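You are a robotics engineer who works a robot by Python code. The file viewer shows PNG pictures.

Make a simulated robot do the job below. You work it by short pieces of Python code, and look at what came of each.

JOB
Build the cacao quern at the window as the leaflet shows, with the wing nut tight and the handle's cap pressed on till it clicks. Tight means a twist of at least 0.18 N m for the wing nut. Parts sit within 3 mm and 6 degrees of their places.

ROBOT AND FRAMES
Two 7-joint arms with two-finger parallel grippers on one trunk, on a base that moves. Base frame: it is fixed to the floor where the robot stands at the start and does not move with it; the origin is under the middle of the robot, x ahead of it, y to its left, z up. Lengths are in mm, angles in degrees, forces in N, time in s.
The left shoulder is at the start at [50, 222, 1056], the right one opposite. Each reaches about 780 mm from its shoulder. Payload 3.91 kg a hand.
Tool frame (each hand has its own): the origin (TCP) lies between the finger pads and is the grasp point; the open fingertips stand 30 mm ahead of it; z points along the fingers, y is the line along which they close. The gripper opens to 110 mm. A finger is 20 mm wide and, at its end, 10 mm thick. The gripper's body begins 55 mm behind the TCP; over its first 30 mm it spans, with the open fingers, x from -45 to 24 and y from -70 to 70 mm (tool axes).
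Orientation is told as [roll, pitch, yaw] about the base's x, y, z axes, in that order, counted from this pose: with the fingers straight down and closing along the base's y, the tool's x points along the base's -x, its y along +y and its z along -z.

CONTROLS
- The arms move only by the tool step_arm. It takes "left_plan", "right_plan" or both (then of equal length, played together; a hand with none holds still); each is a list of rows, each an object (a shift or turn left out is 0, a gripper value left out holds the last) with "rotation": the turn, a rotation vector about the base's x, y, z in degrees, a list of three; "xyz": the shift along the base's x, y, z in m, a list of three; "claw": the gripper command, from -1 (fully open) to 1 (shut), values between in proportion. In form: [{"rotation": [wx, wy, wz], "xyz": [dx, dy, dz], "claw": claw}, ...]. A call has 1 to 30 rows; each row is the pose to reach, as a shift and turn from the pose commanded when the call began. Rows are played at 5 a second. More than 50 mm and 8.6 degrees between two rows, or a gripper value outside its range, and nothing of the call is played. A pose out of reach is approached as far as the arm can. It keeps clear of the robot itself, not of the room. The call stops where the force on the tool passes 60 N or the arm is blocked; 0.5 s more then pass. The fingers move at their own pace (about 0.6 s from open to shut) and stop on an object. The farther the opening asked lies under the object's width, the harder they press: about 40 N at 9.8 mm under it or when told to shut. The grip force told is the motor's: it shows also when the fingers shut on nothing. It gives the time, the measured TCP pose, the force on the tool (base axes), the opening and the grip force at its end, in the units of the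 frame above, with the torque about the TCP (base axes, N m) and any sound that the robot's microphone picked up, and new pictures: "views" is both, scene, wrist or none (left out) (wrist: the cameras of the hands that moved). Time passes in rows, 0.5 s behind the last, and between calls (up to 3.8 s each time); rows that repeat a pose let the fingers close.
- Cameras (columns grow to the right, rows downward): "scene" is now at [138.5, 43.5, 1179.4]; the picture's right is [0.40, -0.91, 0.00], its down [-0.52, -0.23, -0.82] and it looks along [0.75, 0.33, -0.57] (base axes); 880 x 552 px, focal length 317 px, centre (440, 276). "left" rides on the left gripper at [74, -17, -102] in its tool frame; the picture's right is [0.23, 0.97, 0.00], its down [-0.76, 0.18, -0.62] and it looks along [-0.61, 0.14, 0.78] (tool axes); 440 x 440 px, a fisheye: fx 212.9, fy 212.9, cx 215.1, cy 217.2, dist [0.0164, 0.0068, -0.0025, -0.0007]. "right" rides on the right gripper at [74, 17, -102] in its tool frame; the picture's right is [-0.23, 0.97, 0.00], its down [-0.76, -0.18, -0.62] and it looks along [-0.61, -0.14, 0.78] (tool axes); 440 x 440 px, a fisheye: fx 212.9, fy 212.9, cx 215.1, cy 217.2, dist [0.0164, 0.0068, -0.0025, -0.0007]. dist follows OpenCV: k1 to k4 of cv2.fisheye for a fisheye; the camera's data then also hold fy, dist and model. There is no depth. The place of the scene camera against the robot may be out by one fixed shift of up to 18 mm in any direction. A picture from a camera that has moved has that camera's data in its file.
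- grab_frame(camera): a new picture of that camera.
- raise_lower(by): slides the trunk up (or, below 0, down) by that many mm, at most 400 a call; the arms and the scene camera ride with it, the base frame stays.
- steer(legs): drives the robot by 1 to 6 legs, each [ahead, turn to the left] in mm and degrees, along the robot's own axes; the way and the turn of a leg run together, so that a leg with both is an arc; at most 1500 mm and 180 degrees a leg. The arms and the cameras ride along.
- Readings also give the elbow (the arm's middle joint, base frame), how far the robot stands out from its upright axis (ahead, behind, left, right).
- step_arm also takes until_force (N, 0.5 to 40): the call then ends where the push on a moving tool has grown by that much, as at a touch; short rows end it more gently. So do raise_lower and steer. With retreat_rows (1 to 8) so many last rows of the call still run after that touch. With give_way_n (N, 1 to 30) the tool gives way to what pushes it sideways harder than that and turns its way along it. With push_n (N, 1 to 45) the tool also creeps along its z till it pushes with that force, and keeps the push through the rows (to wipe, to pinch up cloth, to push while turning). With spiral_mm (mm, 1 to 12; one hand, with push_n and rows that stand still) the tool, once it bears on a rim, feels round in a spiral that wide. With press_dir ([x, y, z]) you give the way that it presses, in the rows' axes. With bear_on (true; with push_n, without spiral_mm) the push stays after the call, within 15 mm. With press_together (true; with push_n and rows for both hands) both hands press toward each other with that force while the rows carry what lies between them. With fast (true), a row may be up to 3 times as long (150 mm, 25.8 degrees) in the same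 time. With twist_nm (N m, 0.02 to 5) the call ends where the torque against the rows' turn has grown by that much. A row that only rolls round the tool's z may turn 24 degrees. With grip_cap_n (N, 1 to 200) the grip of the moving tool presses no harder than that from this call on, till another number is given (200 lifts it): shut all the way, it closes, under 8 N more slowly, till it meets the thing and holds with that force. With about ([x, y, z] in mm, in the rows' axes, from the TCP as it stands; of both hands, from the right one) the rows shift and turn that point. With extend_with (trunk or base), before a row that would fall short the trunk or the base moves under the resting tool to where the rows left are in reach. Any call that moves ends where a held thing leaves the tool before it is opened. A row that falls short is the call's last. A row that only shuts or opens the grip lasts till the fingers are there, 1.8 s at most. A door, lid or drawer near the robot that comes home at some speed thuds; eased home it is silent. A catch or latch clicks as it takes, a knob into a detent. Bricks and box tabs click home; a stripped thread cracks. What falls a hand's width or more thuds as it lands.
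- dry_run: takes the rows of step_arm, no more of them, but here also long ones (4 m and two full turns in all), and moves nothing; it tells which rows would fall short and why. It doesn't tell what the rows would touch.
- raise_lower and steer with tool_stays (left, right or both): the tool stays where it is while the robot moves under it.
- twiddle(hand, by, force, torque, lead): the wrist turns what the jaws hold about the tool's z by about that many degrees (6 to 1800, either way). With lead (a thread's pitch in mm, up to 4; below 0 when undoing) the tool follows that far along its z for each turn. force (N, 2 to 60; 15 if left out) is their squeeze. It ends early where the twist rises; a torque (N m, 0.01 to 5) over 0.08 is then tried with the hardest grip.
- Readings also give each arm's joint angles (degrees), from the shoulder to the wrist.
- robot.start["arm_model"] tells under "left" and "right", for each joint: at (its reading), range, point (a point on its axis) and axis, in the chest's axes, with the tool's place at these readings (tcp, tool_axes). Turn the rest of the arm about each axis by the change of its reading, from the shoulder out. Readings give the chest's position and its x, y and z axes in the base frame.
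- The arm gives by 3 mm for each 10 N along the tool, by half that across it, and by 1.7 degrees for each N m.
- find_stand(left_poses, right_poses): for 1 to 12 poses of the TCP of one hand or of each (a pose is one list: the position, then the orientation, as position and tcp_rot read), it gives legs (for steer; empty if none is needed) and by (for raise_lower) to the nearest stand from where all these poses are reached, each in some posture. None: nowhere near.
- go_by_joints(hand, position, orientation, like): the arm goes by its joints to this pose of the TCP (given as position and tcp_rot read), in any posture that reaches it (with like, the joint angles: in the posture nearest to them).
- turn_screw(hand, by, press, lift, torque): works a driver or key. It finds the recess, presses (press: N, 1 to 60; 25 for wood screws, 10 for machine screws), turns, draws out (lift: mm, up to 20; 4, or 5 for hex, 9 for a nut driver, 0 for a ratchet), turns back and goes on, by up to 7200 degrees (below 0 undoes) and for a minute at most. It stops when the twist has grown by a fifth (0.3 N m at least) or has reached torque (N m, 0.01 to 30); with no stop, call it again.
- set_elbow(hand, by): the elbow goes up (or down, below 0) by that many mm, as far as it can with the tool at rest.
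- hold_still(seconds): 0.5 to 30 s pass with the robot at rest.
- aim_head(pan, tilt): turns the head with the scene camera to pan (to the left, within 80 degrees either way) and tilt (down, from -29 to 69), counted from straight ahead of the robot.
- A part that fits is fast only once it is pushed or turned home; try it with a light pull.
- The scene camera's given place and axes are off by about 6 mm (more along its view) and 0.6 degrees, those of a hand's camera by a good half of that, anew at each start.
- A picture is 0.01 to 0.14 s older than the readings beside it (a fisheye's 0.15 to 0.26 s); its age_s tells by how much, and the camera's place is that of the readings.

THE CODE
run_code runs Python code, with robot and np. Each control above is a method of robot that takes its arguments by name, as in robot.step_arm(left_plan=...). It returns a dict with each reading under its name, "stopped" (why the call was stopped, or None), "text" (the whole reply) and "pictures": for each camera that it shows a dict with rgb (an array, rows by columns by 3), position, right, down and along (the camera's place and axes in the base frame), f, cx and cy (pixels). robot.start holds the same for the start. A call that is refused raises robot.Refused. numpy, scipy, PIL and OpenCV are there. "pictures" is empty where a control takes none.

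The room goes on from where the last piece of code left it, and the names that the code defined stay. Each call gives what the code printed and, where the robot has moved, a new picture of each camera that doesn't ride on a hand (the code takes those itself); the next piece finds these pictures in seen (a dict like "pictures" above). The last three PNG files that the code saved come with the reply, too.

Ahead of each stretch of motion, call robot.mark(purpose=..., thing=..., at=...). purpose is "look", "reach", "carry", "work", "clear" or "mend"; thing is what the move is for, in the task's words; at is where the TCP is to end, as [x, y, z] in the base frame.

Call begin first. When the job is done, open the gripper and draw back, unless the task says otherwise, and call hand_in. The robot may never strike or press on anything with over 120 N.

Request:
begin()

```text
The code runs in /workdir/runs/start0.
clock: 0.0
left_position: [175.3, 216.9, 1251.2]
left_tcp_rot: [-0.1, -0.1, -0.1]
left_ft_force: [1.3, -0.2, 0.6]
left_wrist_torque: [-0.01, 0.0, 0.0]
left_width: 110.1
left_grasp_force: 0.0
left_joint angles: [19.9, 146.7, 35.8, 100.5, -14.1, 115.2, -140.2]
left_elbow: [-25.5, 374.2, 1298.9]
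right_position: [341.5, -6.5, 1196.2]
right_tcp_rot: [0.1, 0.0, 0.0]
right_ft_force: [0.2, -0.8, -0.3]
right_wrist_torque: [-0.03, 0.01, 0.0]
right_width: 110.0
right_grasp_force: 0.1
right_joint angles: [131.0, 9.9, -78.4, 74.5, -52.4, 115.2, -102.3]
right_elbow: [271.1, -255.7, 1254.1]
trunk travel left (down, up): [-298.0, 185.0]
robot x, y, heading: [0.1, -0.5, -0.0]
stands out: [386.0, 293.0, 450.0, 320.0]
chest position: [0.3, -0.3, 1055.0]
chest axes: [[1.0, 0.0, 0.0], [0.0, 1.0, 0.0], [0.0, 0.0, 1.0]]
head pan, tilt: [23.8, 34.9]
at 0 s; pictures: scene
```

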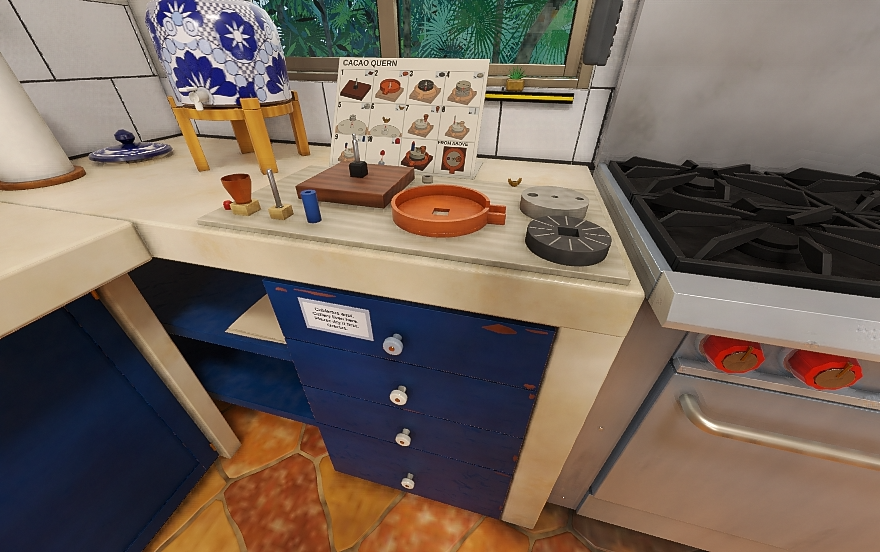

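```python
from PIL import Image
import cv2
print({k:(v if k not in('pictures','text') else '') for k,v in robot.start.items()})
p=robot.start['pictures']['scene']
print({k:v for k,v in p.items() if k!='rgb'})
im=Image.fromarray(p['rgb'])
im.crop((320,45,500,190)).resize((1260,1015),Image.LANCZOS).save('a.png')
im.crop((190,120,640,290)).resize((1800,680),Image.LANCZOS).save('b.png')
r=robot.grab_frame(camera='right');l=robot.grab_frame(camera='left')
print(r.keys(), r['text'])
Image.fromarray(np.hstack([l['pictures']['left']['rgb'],r['pictures']['right']['rgb']])).resize((1760,880),Image.LANCZOS).save('c.png')
```

```text
{'stopped': None, 'text': '', 'clock': 0.0, 'left_position': [175.3, 216.9, 1251.2], 'left_tcp_rot': [-0.1, -0.1, -0.1], 'left_ft_force': [1.3, -0.2, 0.6], 'left_wrist_torque': [-0.01, 0.0, 0.0], 'left_width': 110.1, 'left_grasp_force': 0.0, 'left_joint angles': [19.9, 146.7, 35.8, 100.5, -14.1, 115.2, -140.2], 'left_elbow': [-25.5, 374.2, 1298.9], 'right_position': [341.5, -6.5, 1196.2], 'right_tcp_rot': [0.1, 0.0, 0.0], 'right_ft_force': [0.2, -0.8, -0.3], 'right_wrist_torque': [-0.03, 0.01, 0.0], 'right_width': 110.0, 'right_grasp_force': 0.1, 'right_joint angles': [131.0, 9.9, -78.4, 74.5, -52.4, 115.2, -102.3], 'right_elbow': [271.1, -255.7, 1254.1], 'trunk travel left (down, up)': [-298.0, 185.0], 'robot x, y, heading': [0.1, -0.5, -0.0], 'stands out': [386.0, 293.0, 450.0, 320.0], 'chest position': [0.3, -0.3, 1055.0], 'chest axes': [[1.0, 0.0, 0.0], [0.0, 1.0, 0.0], [0.0, 0.0, 1.0]], 'head pan, tilt': [23.8, 34.9], 'pictures': '', 'arm_model': {'left': {'at': [19.94, 146.67, 35.79, 100.49, -14.09, 115.16, -140.17], 'range': [[-66.0, 170.0], [-23.0, 147.0], [-147.0, 147.0], [2.0, 144.0], [-164.0, 164.0], [-115.0, 115.0], [-172.0, 172.0]], 'point':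 [[50.0, 157.8, 0.0], [50.0, 222.2, 0.0], [24.6, 271.3, 70.1], [-21.8, 376.0, 245.3], [39.0, 331.5, 302.1], [174.8, 217.8, 385.6], [174.9, 217.8, 330.6]], 'axis': [[0.0, -1.0, 0.0], [0.94, 0.0, 0.3411], [0.285, -0.5494, -0.7854], [0.7018, 0.6778, -0.2195], [-0.6939, 0.5805, -0.4261], [0.6414, 0.7672, 0.0008], [-0.0013, 0.0001, 1.0]], 'slides': [False, False, False, False, False, False, False], 'tcp': [175.1, 217.8, 195.6], 'tool_axes': [[-1.0, 0.0012, -0.0013], [0.0012, 1.0, -0.0001], [0.0013, -0.0001, -1.0]]}, 'right': {'at': [130.96, 9.89, -78.37, 74.54, -52.38, 115.16, -102.32], 'range': [[-66.0, 170.0], [-23.0, 147.0], [-147.0, 147.0], [2.0, 144.0], [-164.0, 164.0], [-115.0, 115.0], [-172.0, 172.0]], 'point': [[50.0, -157.8, 0.0], [50.0, -222.2, 0.0], [116.4, -237.6, 57.7], [271.3, -254.1, 197.4], [303.5, -181.0, 247.7], [341.4, -7.9, 330.9], [341.4, -7.9, 275.9]], 'axis': [[0.0, -1.0, 0.0], [0.6555, 0.0, -0.7552], [0.744, -0.1718, 0.6457], [-0.6682, -0.1987, 0.717], [0.1933, 0.8842, 0.4252], [-0.9769, 0.2135, 0.0001], [-0.0001, 0.0, -1.0]], 'slides': [False, False, False, False, False, False, False], 'tcp': [341.3, -7.9, 140.9], 'tool_axes': [[-1.0, 0.0001, 0.0001], [0.0001, 1.0, 0.0], [-0.0001, 0.0, -1.0]]}}}
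{'position': array([ 138.5,   43.5, 1179.4]), 'right': array([ 0.404 , -0.9148,  0.    ]), 'down': array([-0.5232, -0.231 , -0.8203]), 'along': array([ 0.7504,  0.3314, -0.5719]), 'f': 316.7, 'cx': 440.0, 'cy': 276.0, 'age_s': 0.031}
dict_keys(['stopped', 'text', 'taken', 'pictures']) taken
at 0 s; pictures: a.png, b.png, c.png
```

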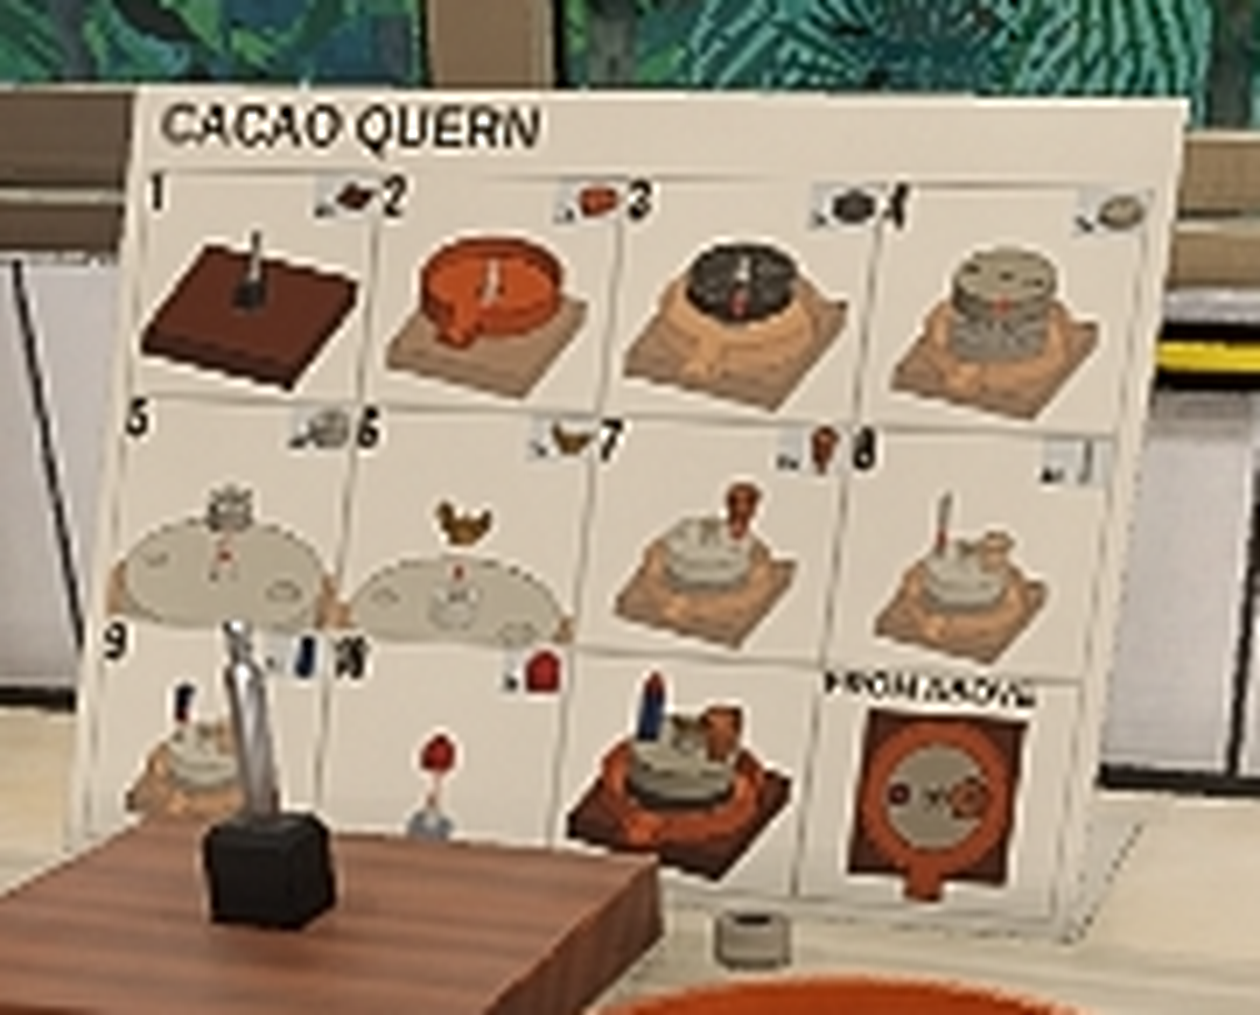

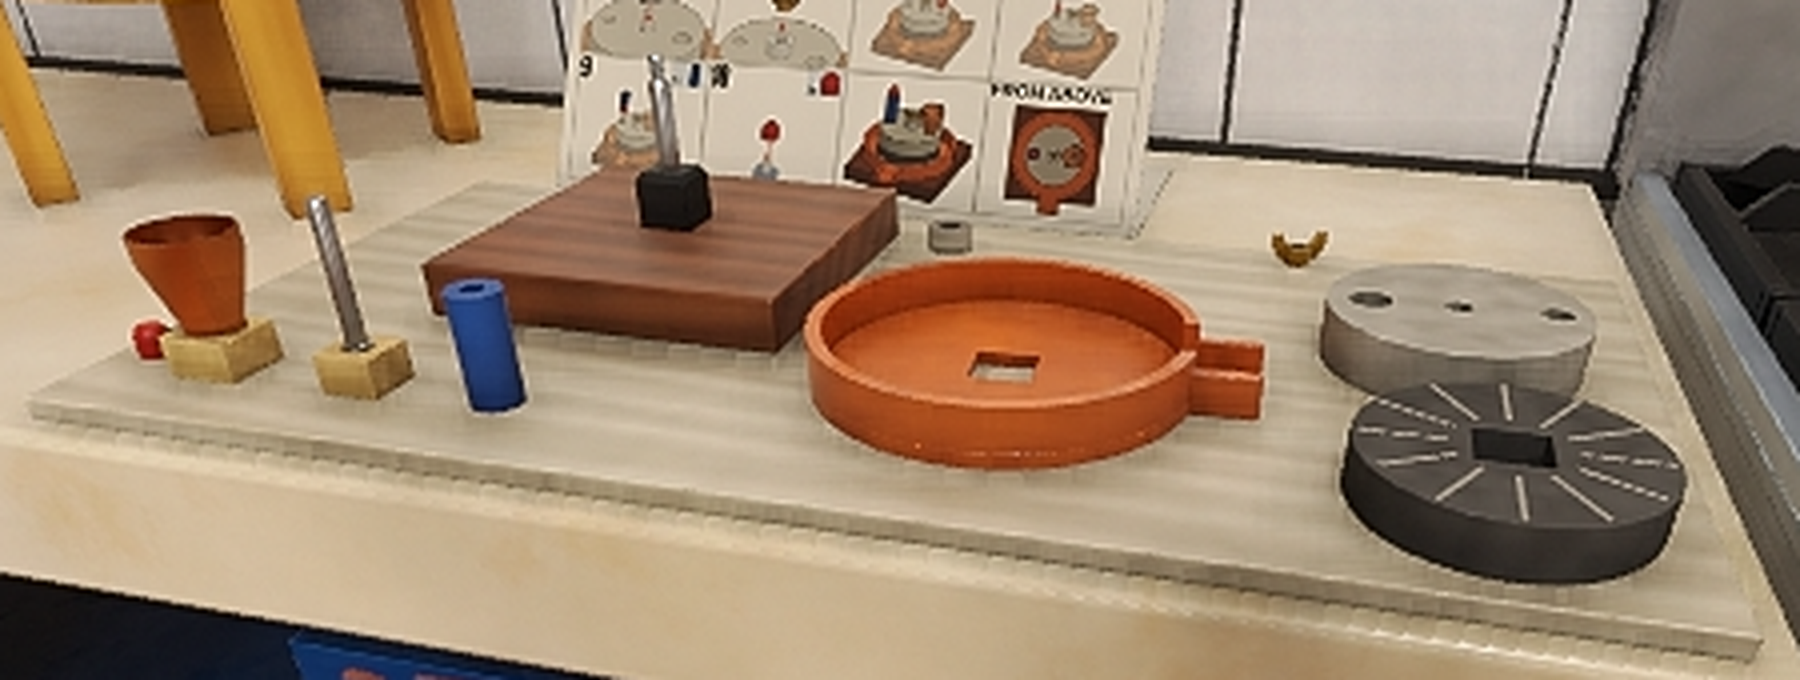

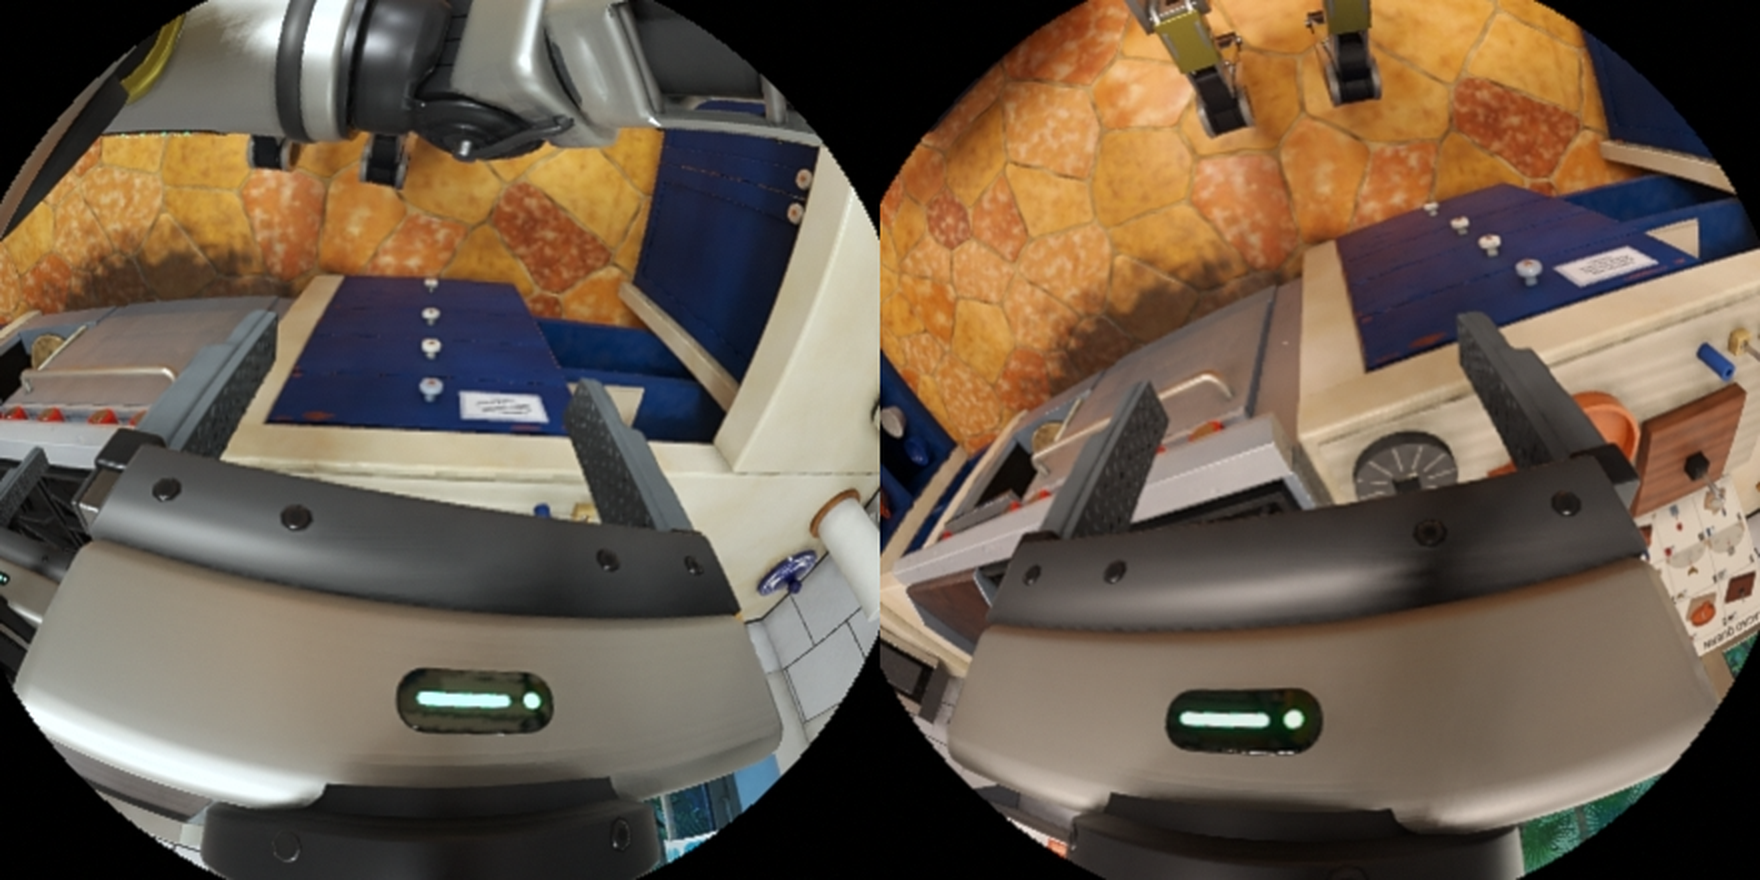

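```python
from scipy.spatial.transform import Rotation as Rot
from scipy.optimize import least_squares
def ray(p,u,v):
    if 'dist' in p and p.get('dist') is not None and len(p['dist']):
        K=np.array([[p['f'],0,p['cx']],[0,p.get('fy',p['f']),p['cy']],[0,0,1.]])
        x=(u-p['cx'])/p['f'];y=(v-p['cy'])/p.get('fy',p['f'])
        td=np.hypot(x,y);th=td;k=p['dist']
        for i in range(20): th=td/(1+k[0]*th**2+k[1]*th**4+k[2]*th**6+k[3]*th**8)
        d=np.array([x/max(td,1e-9)*np.sin(th),y/max(td,1e-9)*np.sin(th),np.cos(th)])
    else: d=np.array([(u-p['cx'])/p['f'],(v-p['cy'])/p['f'],1.])
    w=d[0]*np.array(p['right'])+d[1]*np.array(p['down'])+d[2]*np.array(p['along'])
    return w/np.linalg.norm(w)
def proj(p,X):
    X=np.atleast_2d(np.array(X,float))-np.array(p['position'])
    x=X@np.array(p['right']);y=X@np.array(p['down']);z=X@np.array(p['along'])
    if 'dist' in p and p.get('dist') is not None and len(p['dist']):
        r=np.hypot(x,y);th=np.arctan2(r,z);k=p['dist']
        td=th*(1+k[0]*th**2+k[1]*th**4+k[2]*th**6+k[3]*th**8)
        return np.stack([p['cx']+p['f']*td*x/np.maximum(r,1e-9),p['cy']+p.get('fy',p['f'])*td*y/np.maximum(r,1e-9)],1)
    return np.stack([p['cx']+p['f']*x/z,p['cy']+p['f']*y/z],1)
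def onz(p,u,v,z):
    d=ray(p,u,v);o=np.array(p['position']);return o+d*(z-o[2])/d[2]
def tri(obs):
    A=np.zeros((3,3));b=np.zeros(3)
    for p,u,v in obs:
        d=ray(p,u,v);M=np.eye(3)-np.outer(d,d);A+=M;b+=M@np.array(p['position'])
    X=np.linalg.solve(A,b)
    return X.round(1),[np.round(proj(p,X)[0]-[u,v],1) for p,u,v in obs]
S0=robot.start['pictures']['scene'];R0=r['pictures']['right'];L0=l['pictures']['left']
print({k:v for k,v in R0.items() if k!='rgb'})
from PIL import ImageDraw
def crop(p,box,s,name,pts=None,grid=10,lines=None):
    im=Image.fromarray(p['rgb']).crop(box);im=im.resize((im.width*s,im.height*s),Image.BICUBIC)
    d=ImageDraw.Draw(im)
    f=lambda u,v:((u-box[0]+.5)*s-.5,(v-box[1]+.5)*s-.5)
    if grid:
        for u in range(-(-box[0]//grid)*grid,box[2],grid):
            x=f(u,0)[0];d.line([x,0,x,8],fill=(255,255,0));d.text((x+2,8),str(u),fill=(255,255,0))
        for v in range(-(-box[1]//grid)*grid,box[3],grid):
            y=f(0,v)[1];d.line([0,y,8,y],fill=(255,255,0));d.text((10,y-5),str(v),fill=(255,255,0))
    if pts is not None:
        for u,v in pts:
            x,y=f(u,v);d.ellipse([x-1.5,y-1.5,x+1.5,y+1.5],fill=(0,255,0))
    if lines is not None:
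        for L in lines: d.line([f(u,v) for u,v in L],fill=(0,255,255))
    if name: im.save(name)
    return im
crop(R0,(190,130,440,330),6,'a.png')
crop(S0,(190,120,430,260),7,'b.png')
crop(S0,(410,150,650,310),7,'c.png')
```

```text
{'position': array([ 266.7,    8.5, 1297.9]), 'right': array([0.2273, 0.9738, 0.    ]), 'down': array([ 0.7617, -0.1778,  0.6231]), 'along': array([ 0.6068, -0.1417, -0.7821]), 'f': 212.9, 'cx': 215.1, 'cy': 217.2, 'fy': 212.9, 'dist': array([ 0.0164,  0.0068, -0.0025, -0.0007]), 'model': 'fisheye', 'age_s': 0.189}
at 0 s; pictures: a.png, b.png, c.png
```

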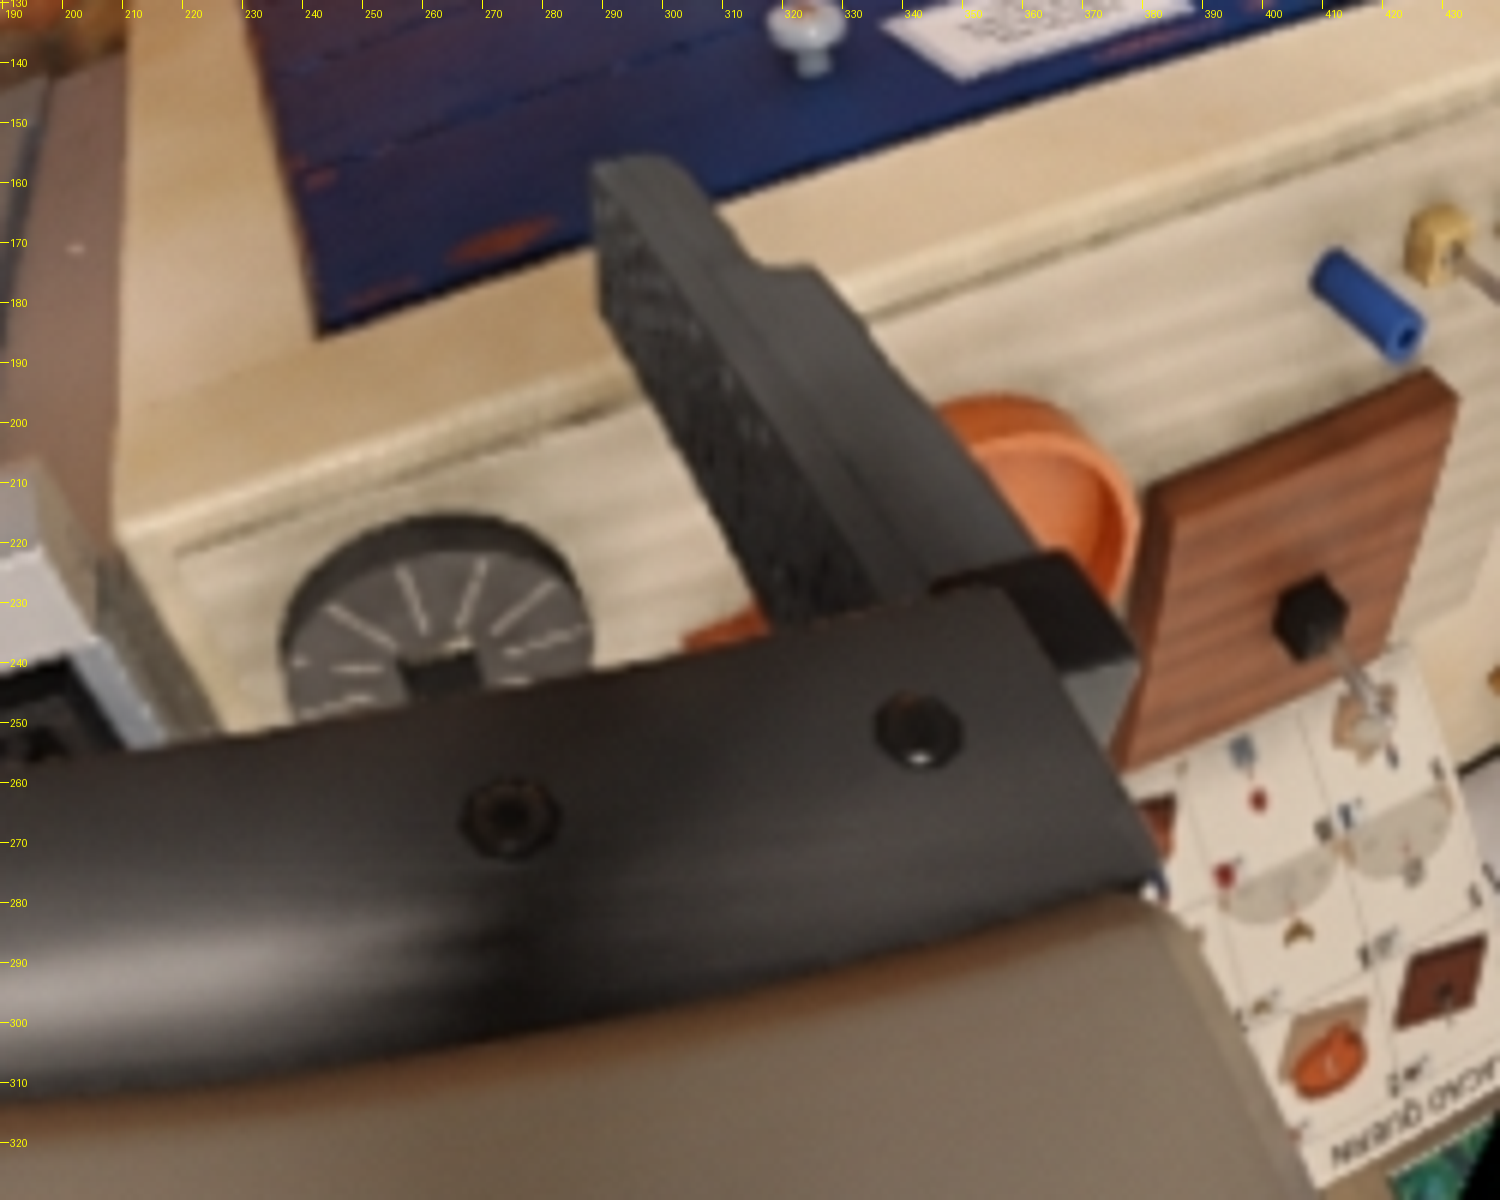

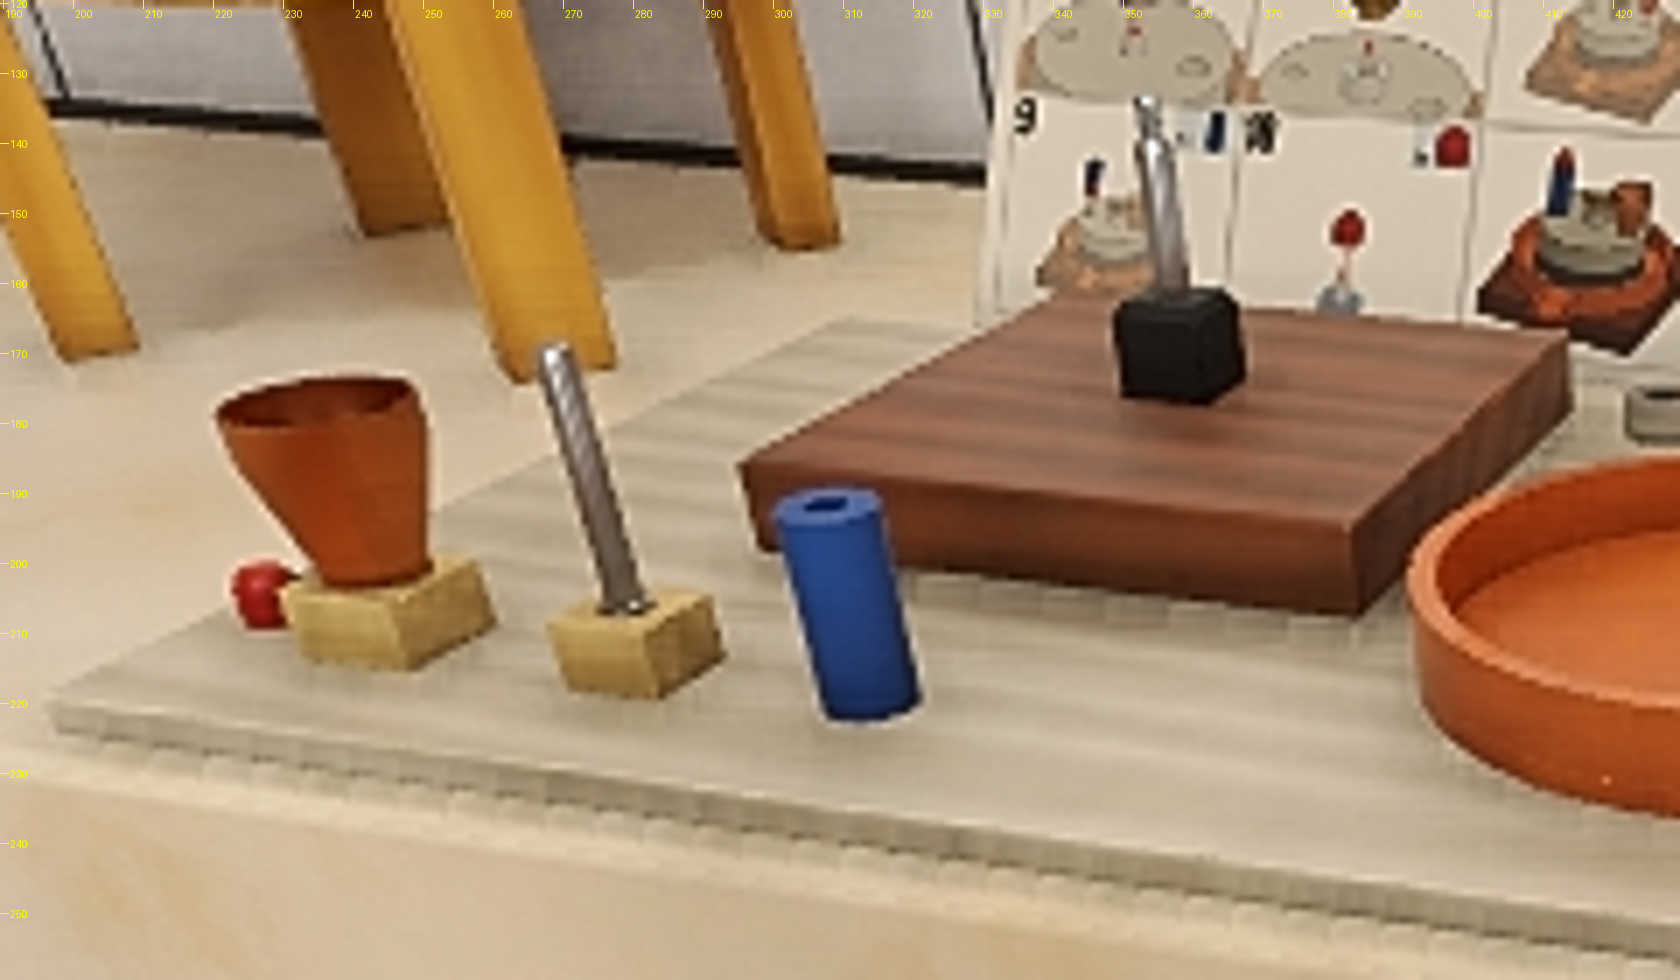

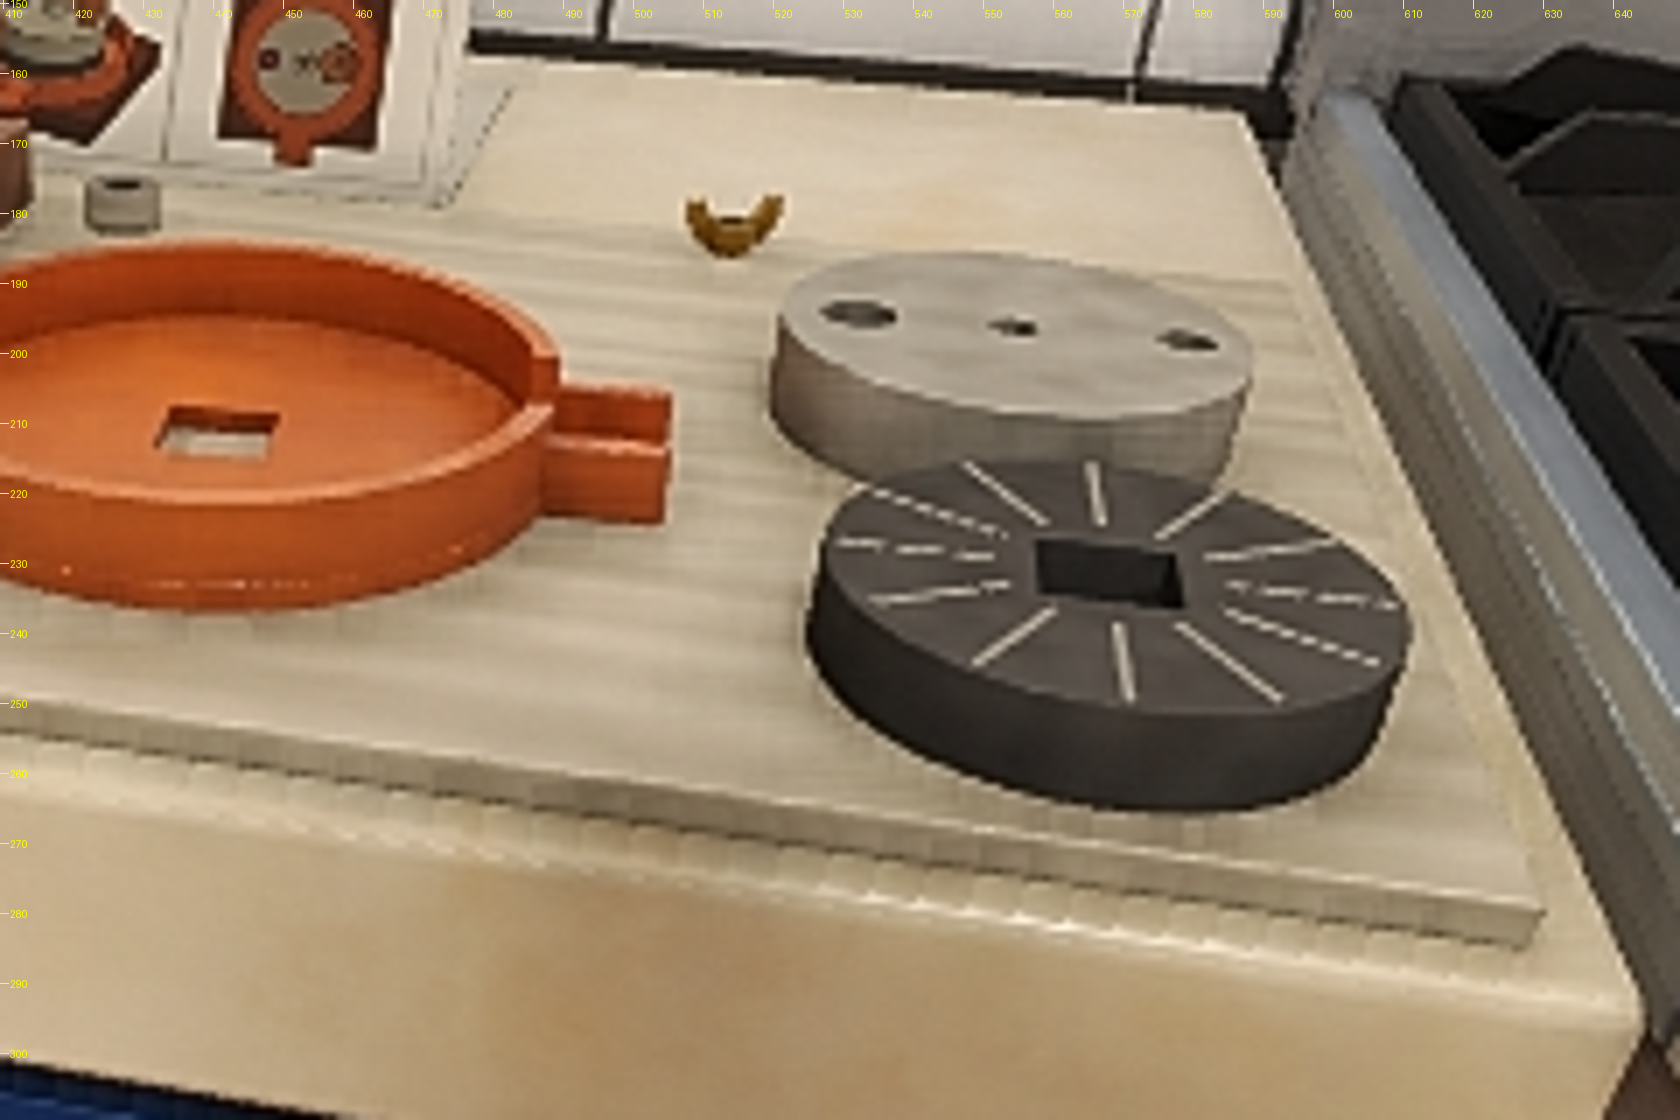

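```python
pairs={'matcorner':((630,279.7),(218.7,221.7)),'baseFR':((382.3,194.3),(384.5,215.3)),'baseFL':((295,186),(432.5,195.8)),
'bluetop':((307.5,191.5),(423.5,185.7)),'pinhole':((279,206.5),(431.5,172.5)),'knob':((393,345),(324,134)),'drawerTR':((556,328),(242.5,186))}
for k,(a,b) in pairs.items(): print(k,tri([(S0,*a),(R0,*b)]))
```

```text
matcorner (array([571.5, -53.7, 924.1]), [array([0.4, 0.1]), array([0.2, 0. ])])
baseFR (array([614.7, 365.9, 966.4]), [array([2.3, 1.3]), array([ 1.7, -0.1])])
baseFL (array([588.7, 552.9, 964.1]), [array([2.1, 1.2]), array([ 1.3, -0.2])])
bluetop (array([526.8, 456.5, 987.6]), [array([2.4, 1.3]), array([ 1.6, -0.2])])
pinhole (array([518. , 525.6, 952.6]), [array([2.3, 1.2]), array([ 1.4, -0.2])])
knob (array([475. , 282.3, 740.6]), [array([2.1, 1. ]), array([ 1.4, -0.2])])
drawerTR (array([556.1,  18.5, 815.5]), [array([2.2, 1. ]), array([ 1.4, -0. ])])
at 0 s; pictures: none, as the robot has not moved
```

```python
def c2(pts,box,s): return [((x+.5)/s-.5+box[0],(y+.5)/s-.5+box[1]) for x,y in pts]
def fitc(P):
    P=np.array(P)[:,:2];A=np.c_[2*P,np.ones(len(P))];s=np.linalg.lstsq(A,(P**2).sum(1),rcond=None)[0]
    R=np.sqrt(s[2]+s[0]**2+s[1]**2);return s[:2].round(1),round(2*R,1),np.round(np.hypot(*(P-s[:2]).T)-R,1)
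bc=(410,150);bb=(190,120)
Z=927
for k,pts,h in [('black',[(825,545),(870,620),(1000,685),(1180,712),(1350,690),(1408,620),(1330,535),(1100,460),(880,480)],25),
 ('grey',[(779,315),(850,378),(1000,410),(1150,414),(1252,360),(1150,285),(950,253),(830,268)],28),
 ('tray',[(0,483),(200,503),(400,482),(540,420),(555,345),(400,265),(220,242),(0,268)],28)]:
    print(k,fitc([onz(S0,u,v,Z+h) for u,v in c2(pts,bc,7)]))
for k,pt,b,h in [('nut',(732,245),bc,0),('spacer',(122,225),bc,0),('red',(262,618),bb,0),('blue',(870,708),bb,0),('bFL',(760,550),bb,0),('bFR',(1360,615),bb,0),('bBR',(1572,412),bb,0),
 ('matFL',(50,705),bb,0),('matBL',(850,317),bb,0),('matFR',(1543,910),bc,0),('matBR',(1290,285),bc,0),('leafR',(440,207),bc,0),('hopblock',(410,670),bb,0),('pinblock',(658,698),bb,0)]:
    print(k,onz(S0,*c2([pt],b,7)[0],Z+h).round(1))
```

```text
black (array([630.3,  41.6]), np.float64(124.9), array([-1.2,  0. ,  1.3, -0.4, -0.1,  0. , -0.9,  1.3, -0.1]))
grey (array([768.,  81.]), np.float64(124.0), array([ 0.2,  1.2, -2. ,  0.3,  0.9, -0.4, -0.2, -0.1]))
tray (array([659.6, 274.6]), np.float64(185.7), array([ 1.6, -1.7, -1.2,  0.9,  1.5, -1.3, -0.2,  0.3]))
nut [888.7 182.  927. ]
spacer [823.7 380.7 927. ]
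red [515.9 679.5 927. ]
blue [539.3 476.9 927. ]
bFL [614.4 587.5 927. ]
bFR [645.5 391.5 927. ]
bBR [833.3 420.9 927. ]
matFL [452.6 677.9 927. ]
matBL [822.3 741.2 927. ]
matFR [567.1 -52.1 927. ]
matBR [923.6   7.1 927. ]
leafR [886.8 286.  927. ]
hopblock [507.4 609.5 927. ]
pinblock [521.3 533.2 927. ]
at 0 s; pictures: none, as the robot has not moved
```

```python
a=np.radians(9)
def uw(P): P=np.array(P);return np.round([P[0]*np.cos(a)+P[1]*np.sin(a),-P[0]*np.sin(a)+P[1]*np.cos(a),P[2]],0)
for k,pt,z in [('inner corner',(133,222),920),('left edge',(0,283),920),('front right',(643,294),920),('back right',(587,166),920),('leg floor',(228,458),0),('left cab floor',(150,545),0),('drawer floor L',(338,470),0),('right leg floor',(532,529),0),('right leg floor2',(502,520),0),('stove corner',(665,272),920),('stove edge',(880,300),920),('urn leg',(268,174),920),('urn leg',(203,170),920),('urn leg',(303,155),920),('towel',(60,186),920)]:
    P=onz(S0,*pt,z);print(k,P.round(0),uw(P))
crop(L0,(100,0,330,120),6,'a.png');crop(R0,(100,0,330,120),6,'b.png')
for k,p,pt in [('wheel',R0,(172,62)),('wheel',R0,(238,48)),('wheel',L0,(135,82)),('wheel',L0,(191,90))]: print(k,onz(p,*pt,30).round(0))
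```

```text
inner corner [407. 799. 920.] [527. 725. 920.]
left edge [217. 746. 920.] [331. 703. 920.]
front right [549. -69. 920.] [ 532. -154.  920.]
back right [1151.   32.  920.] [1141. -149.  920.]
leg floor [341. 960.   0.] [487. 895.   0.]
left cab floor [ 79. 948.   0.] [226. 924.   0.]
drawer floor L [468. 575.   0.] [552. 495.   0.]
right leg floor [571. -71.  -0.] [ 553. -159.   -0.]
right leg floor2 [556.  18.   0.] [552. -69.   0.]
stove corner [ 621. -102.  920.] [ 597. -198.  920.]
stove edge [ 659. -348.  920.] [ 596. -447.  920.]
urn leg [728. 804. 920.] [845. 681. 920.]
urn leg [682. 997. 920.] [830. 878. 920.]
urn leg [917. 862. 920.] [1040.  708.  920.]
towel [ 456. 1188.  920.] [ 636. 1102.  920.]
wheel [ 142. -204.   30.]
wheel [152. 161.  30.]
wheel [ 232. -261.   30.]
wheel [235.  86.  30.]
at 0 s; pictures: a.png, b.png
```

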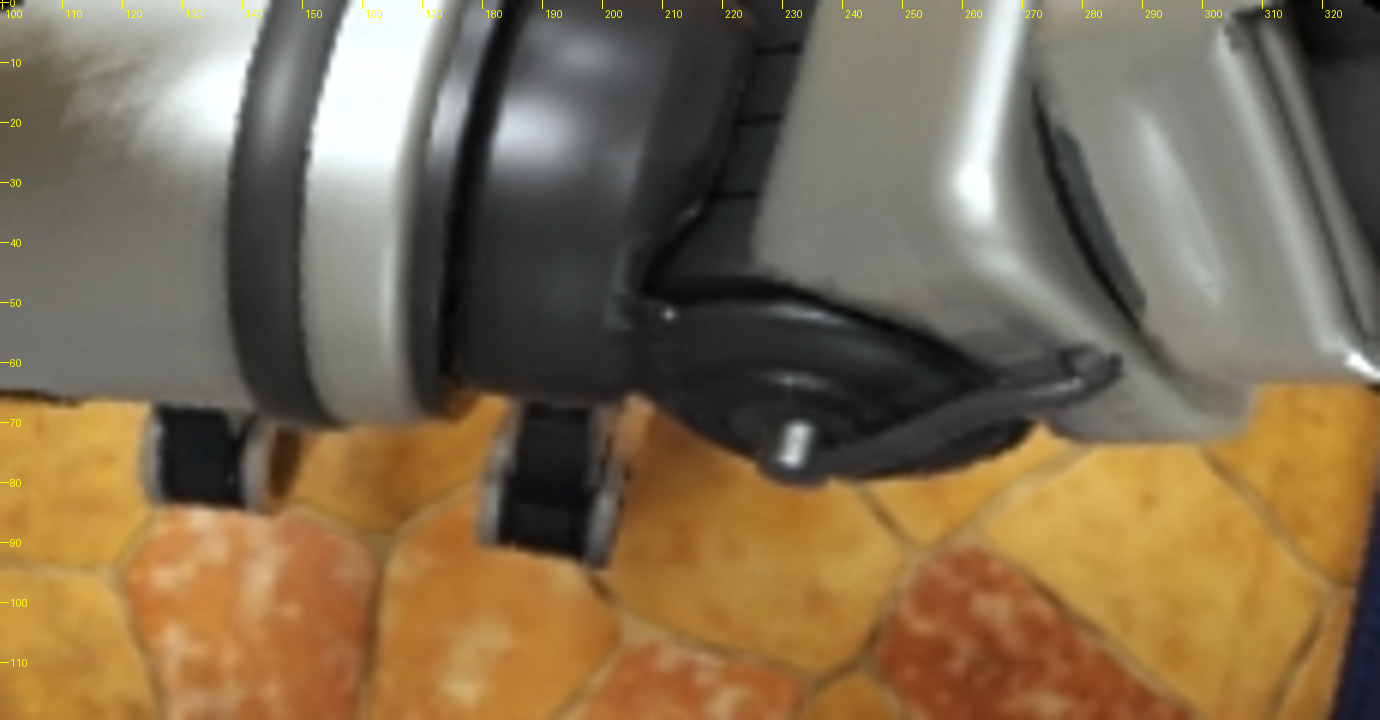

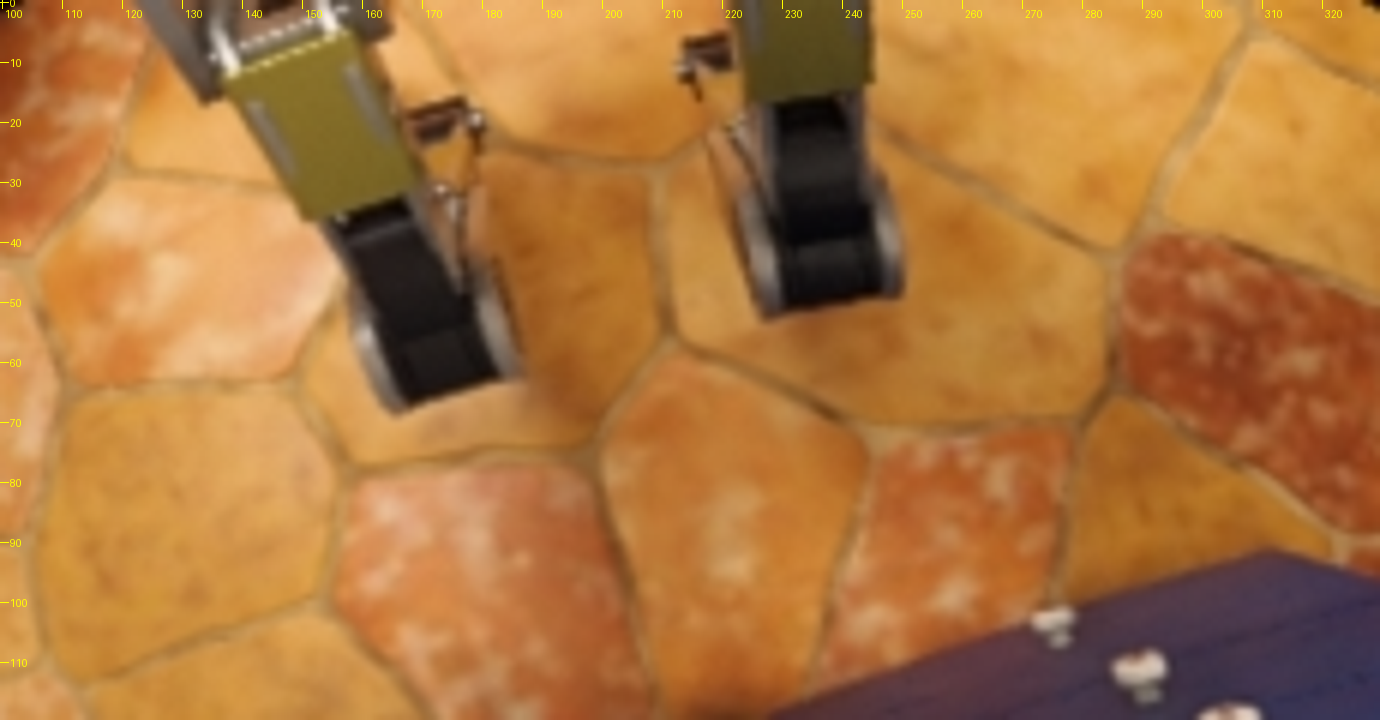

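```python
print(tri([(R0,165.5,68),(L0,126,83)]),tri([(R0,228,53),(L0,181,90)]),tri([(R0,249.5,49),(L0,200,94)]))
AM=robot.start['arm_model']
def fk(h,q):
    m=AM[h];R=np.eye(3);t=np.zeros(3);pts=[]
    for i in range(7):
        ax=np.array(m['axis'][i]);ax=ax/np.linalg.norm(ax);p=np.array(m['point'][i])
        pts.append(R@p+t)
        Ri=Rot.from_rotvec(ax*np.radians(q[i]-m['at'][i])).as_matrix()
        t=R@(p-Ri@p)+t;R=R@Ri
    return R@np.array(m['tcp'])+t,R@np.array(m['tool_axes']).T,pts
R_DOWN=np.diag([-1.,1,-1])
def ori(rpy): return Rot.from_euler('xyz',rpy,degrees=True).as_matrix()@R_DOWN
def rpy_of(R): return Rot.from_matrix(R@R_DOWN.T).as_euler('xyz',degrees=True)
def ik(h,P,R,q0,margin=3):
    rg=np.array(AM[h]['range']);lo=rg[:,0]+margin;hi=rg[:,1]-margin
    q0=np.clip(q0,lo+.01,hi-.01)
    def f(q):
        p,r,_=fk(h,q);return np.r_[p-P,Rot.from_matrix(r@R.T).as_rotvec()*200,(q-q0)*0.003]
    s=least_squares(f,q0,bounds=(lo,hi),max_nfev=60);return s.x,np.linalg.norm(s.fun[:6])
for h in('left','right'):
    p,R,pts=fk(h,[0,0,0,0,0,0,0]);print(h,p.round(),R.round(2),np.round(pts))
    p,R,pts=fk(h,[30,30,0,60,0,0,0]);print(h,p.round(),R.round(2),np.round(pts))
```

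```text
(array([ 198.8, -165.8,  426.5]), [array([0.7, 0.3]), array([-0.4, -0.5])]) (array([201.6,  75.8, 413.7]), [array([0.7, 0.4]), array([-0.4, -0.6])]) (array([201.8, 157.5, 426.5]), [array([0.9, 0.6]), array([-0.5, -0.8])])
left [  50.  222. -776.] [[-1.  0.  0.]
 [ 0.  1.  0.]
 [-0.  0. -1.]] [[  50.  158.    0.]
 [  50.  222.    0.]
 [  50.  222.  -89.]
 [  70.  222. -298.]
 [  50.  222. -390.]
 [  50.  222. -586.]
 [  50.  222. -641.]]
left [ 657.  499. -203.] [[-0.06 -0.25  0.97]
 [ 0.43  0.87  0.25]
 [-0.9   0.43  0.06]] [[  50.  158.    0.]
 [  50.  222.    0.]
 [  89.  267.  -67.]
 [ 196.  371. -213.]
 [ 284.  403. -226.]
 [ 473.  452. -215.]
 [ 527.  465. -211.]]
right [  50. -222. -776.] [[-1.  0.  0.]
 [ 0.  1. -0.]
 [-0. -0. -1.]] [[  50. -158.    0.]
 [  50. -222.    0.]
 [  50. -222.  -89.]
 [  70. -222. -298.]
 [  50. -222. -390.]
 [  50. -222. -586.]
 [  50. -222. -641.]]
right [ 657. -499. -203.] [[-0.06  0.25  0.97]
 [-0.43  0.87 -0.25]
 [-0.9  -0.43  0.06]] [[  50. -158.    0.]
 [  50. -222.    0.]
 [  89. -267.  -67.]
 [ 196. -371. -213.]
 [ 284. -403. -226.]
 [ 473. -452. -214.]
 [ 527. -465. -211.]]
at 0 s; pictures: none, as the robot has not moved
```

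```python
seeds={'left':[np.array(x,float) for x in([40,60,-60,70,-30,70,0],[60,70,-70,60,60,90,0],[20,80,-30,80,-70,90,-60],[60,40,-60,60,60,90,60],[90,30,-80,60,-60,90,-60],[19.9,140,35.8,100,-14,110,-140])]}
seeds['right']=seeds['left']
def best(h,P,R):
    out=[ik(h,P,R,s) for s in seeds[h]];out.sort(key=lambda x:round(x[1],0));return out[0]
def chestP(u,w,z,st): 
    d=np.radians(st[2]);x=u-st[0];y=w-st[1];return np.array([x*np.cos(d)+y*np.sin(d),-x*np.sin(d)+y*np.cos(d),z-st[3]])
def two(c,z,ang,r=69):
    e=np.array([-np.sin(np.radians(ang)),np.cos(np.radians(ang))])
    return [('left',*(np.array(c)+r*e),z,ang-90),('right',*(np.array(c)-r*e),z,ang+90)]
tests=two((629,-57),967,0)+two((771,-40),967,0)+two((794,385),1005,0)+two((794,385),1110,0)+[('right',906,41,965,0),('left',873,248,960,0),('right',873,248,960,0),('left',616,591,960,0),('left',607,387,990,0),('left',794,385,1110,0),('left',794,427,1150,0),('right',794,385,1090,0)]
for st in [(330,180,0,1220),(330,180,0,1170),(350,180,0,1220)]:
    print(st)
    for h,u,w,z,yaw in tests:
        q,e=best(h,chestP(u,w,z,st),ori([0,0,yaw-st[2]]));print(h,u,w,z,yaw,q.round(),round(e,1))
```

```text
(330, 180, 0, 1220)
left 629.0 12.0 967 -90 [ 86. -17. -98.  82.  87. -82.  10.] 0.0
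right 629.0 -126.0 967 90 [  44.   81.  -56.  133. -103.   86.  140.] 0.0
left 771.0 29.0 967 -90 [ 84. -18. -96.  52. -92.  84. 160.] 0.0
right 771.0 -109.0 967 90 [  65.   58.  -69.  101. -103.   92.  131.] 0.0
left 794.0 454.0 1005 -90 [ 107.   52. -118.   97.  -81.   74.  132.] 0.0
right 794.0 316.0 1005 90 [ 92. -17. -99.  50. -83.  84. 156.] 0.0
left 794.0 454.0 1110 -90 [ 89.  53. -73.  95. -89. 106. 133.] 0.0
right 794.0 316.0 1110 90 [ 106.  -18. -100.   47.  -69.   90.  153.] 0.0
right 906 41 965 0 [ 82.  18. -87.  56.  83. -86.  37.] 0.0
left 873 248 960 0 [ 76.  13. -79.  63.  74. -90.  48.] 0.0
right 873 248 960 0 [ 74. -18. -60.  30.  52. -92.  42.] 0.0
left 616 591 960 0 [-20. 130. -24. 124. 108. -33.  22.] 0.0
left 607 387 990 0 [ 75.  64. -85. 141.  80. -90.  76.] 1.8
left 794 385 1110 0 [100.  45. -88.  96.  98. -98.  52.] 0.0
left 794 427 1150 0 [ 104.   49.  -86.   93.  100. -103.   46.] 0.0
right 794 385 1090 0 [ 98. -20. -90.  49.  97. -86.  69.] 36.8
(330, 180, 0, 1170)
left 629.0 12.0 967 -90 [  99.  -17. -100.   84.  100.  -79.    9.] 0.0
right 629.0 -126.0 967 90 [ 52.  82. -53. 135. -94.  93. 140.] 0.0
left 771.0 29.0 967 -90 [ 92. -17. -96.  54. -85.  86. 161.] 0.0
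right 771.0 -109.0 967 90 [ 106.   58. -114.  103.  -84.   79.  132.] 0.0
left 794.0 454.0 1005 -90 [ 82.  54. -74.  97. -94. 100. 132.] 0.0
right 794.0 316.0 1005 90 [ 99. -17. -99.  50. -76.  86. 155.] 0.0
left 794.0 454.0 1110 -90 [ 98.  51. -77.  92. -84. 109. 132.] 0.0
right 794.0 316.0 1110 90 [ 112.  -20. -100.   41.  -64.   95.  150.] 0.0
right 906 41 965 0 [  96.   18. -107.   57.  103.  -81.   37.] 0.0
left 873 248 960 0 [ 85.  14. -85.  64.  84. -91.  50.] 0.0
right 873 248 960 0 [ 82. -15. -72.  33.  69. -94.  46.] 0.0
left 616 591 960 0 [ -4. 128. -27. 126. 111. -46.  19.] 0.0
left 607 387 990 0 [-28. 144.  22. 141. 113. -46.  66.] 4.1
left 794 385 1110 0 [ 102.   43.  -82.   92.  100. -105.   52.] 0.0
left 794 427 1150 0 [ 110.   46.  -86.   88.  104. -108.   45.] 0.0
right 794 385 1090 0 [105. -20. -90.  47. 103. -88.  68.] 40.1
(350, 180, 0, 1220)
left 629.0 12.0 967 -90 [ 85. -17. -98.  86.  86. -83.  14.] 0.0
right 629.0 -126.0 967 90 [  42.   85.  -57.  137. -103.   83.  142.] 0.0
left 771.0 29.0 967 -90 [ 85. -16. -97.  59. -91.  83. 165.] 0.0
right 771.0 -109.0 967 90 [  61.   60.  -66.  107. -104.   93.  133.] 0.0
left 794.0 454.0 1005 -90 [ 75.  57. -75. 102. -98.  94. 134.] 0.0
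right 794.0 316.0 1005 90 [ 90. -14. -95.  57. -88.  86. 161.] 0.0
left 794.0 454.0 1110 -90 [ 87.  55. -71. 100. -89. 107. 135.] 0.0
right 794.0 316.0 1110 90 [ 109.  -16. -103.   55.  -65.   87.  158.] 0.0
right 906 41 965 0 [ 81.  22. -87.  64.  83. -86.  42.] 0.0
left 873 248 960 0 [ 73.  15. -75.  70.  71. -94.  52.] 0.0
right 873 248 960 0 [ 72. -12. -66.  43.  57. -95.  50.] 0.0
left 616 591 960 0 [-14. 129. -30. 127. 103. -33.  25.] 0.0
left 607 387 990 0 [ 78.  64. -88. 141.  83. -89.  77.] 16.1
left 794 385 1110 0 [ 98.  47. -85. 101.  97. -99.  55.] 0.0
left 794 427 1150 0 [112.  52. -96.  99. 105. -99.  47.] 0.0
right 794 385 1090 0 [ 99. -20. -90.  52.  98. -87.  72.] 31.0
at 0 s; pictures: none, as the robot has not moved
```

```python
def arcs(legs):
    x=y=th=0
    for L,t in legs:
        t=np.radians(t);c=L*np.sinc(t/2/np.pi);x+=c*np.cos(th+t/2);y+=c*np.sin(th+t/2);th+=t
    return x,y,np.degrees(th)
tx,ty=335*np.cos(a)-180*np.sin(a),335*np.sin(a)+180*np.cos(a)
s=least_squares(lambda v:np.array(arcs([(v[0],v[1]),(v[0],9-v[1]),(100,0)])[:2])-[tx,ty],[150,80]).x
legs=[[float(s[0]),float(s[1])],[float(s[0]),float(9-s[1])],[100.,0.]];print(legs)
robot.mark(purpose='reach',thing='the quern parts on the counter',at=[640,280,1360])
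o=robot.raise_lower(by=165);print(o['stopped'],o['stands out'],o['chest position'])
o=robot.steer(legs=legs);print(o['text'])
o=robot.aim_head(pan=8,tilt=45)
S1=o['pictures']['scene']
```

```text
[[162.2557356497486, 88.35640211830523], [162.2557356497486, -79.35640211830523], [100.0, 0.0]]
None [387.0, 293.0, 450.0, 320.0] [-0.9, -0.3, 1219.6]
clock: 14.4
left_position: [318.6, 463.3, 1416.8]
left_tcp_rot: [0.1, -0.1, 12.7]
left_ft_force: [0.0, -0.1, -0.2]
left_wrist_torque: [-0.01, 0.04, 0.0]
left_width: 110.1
left_grasp_force: 0.0
left_joint angles: [19.8, 146.7, 35.9, 100.4, -14.1, 115.2, -140.1]
left_elbow: [93.3, 572.3, 1463.5]
right_position: [529.0, 277.2, 1361.1]
right_tcp_rot: [0.0, 0.0, 12.7]
right_ft_force: [-0.4, 0.6, -0.8]
right_wrist_torque: [0.0, 0.04, 0.01]
right_width: 110.0
right_grasp_force: 0.1
right_joint angles: [131.1, 9.8, -78.3, 74.3, -52.4, 115.3, -102.4]
right_elbow: [514.5, 22.2, 1416.3]
trunk travel left (down, up): [-462.0, 21.0]
robot x, y, heading: [191.6, 207.8, 12.8]
stands out: [386.0, 293.0, 450.0, 320.0]
chest position: [194.5, 211.6, 1219.8]
chest axes: [[0.9757, 0.2191, 0.0], [-0.2191, 0.9757, 0.0], [0.0, 0.0, 1.0]]
head pan, tilt: [23.8, 34.9]
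stops so far: 1
stopped in leg 2: the robot was blocked (the scanner: something stands in the base's way); the commanded pose is now the measured one
at 16 s; pictures: scene
```

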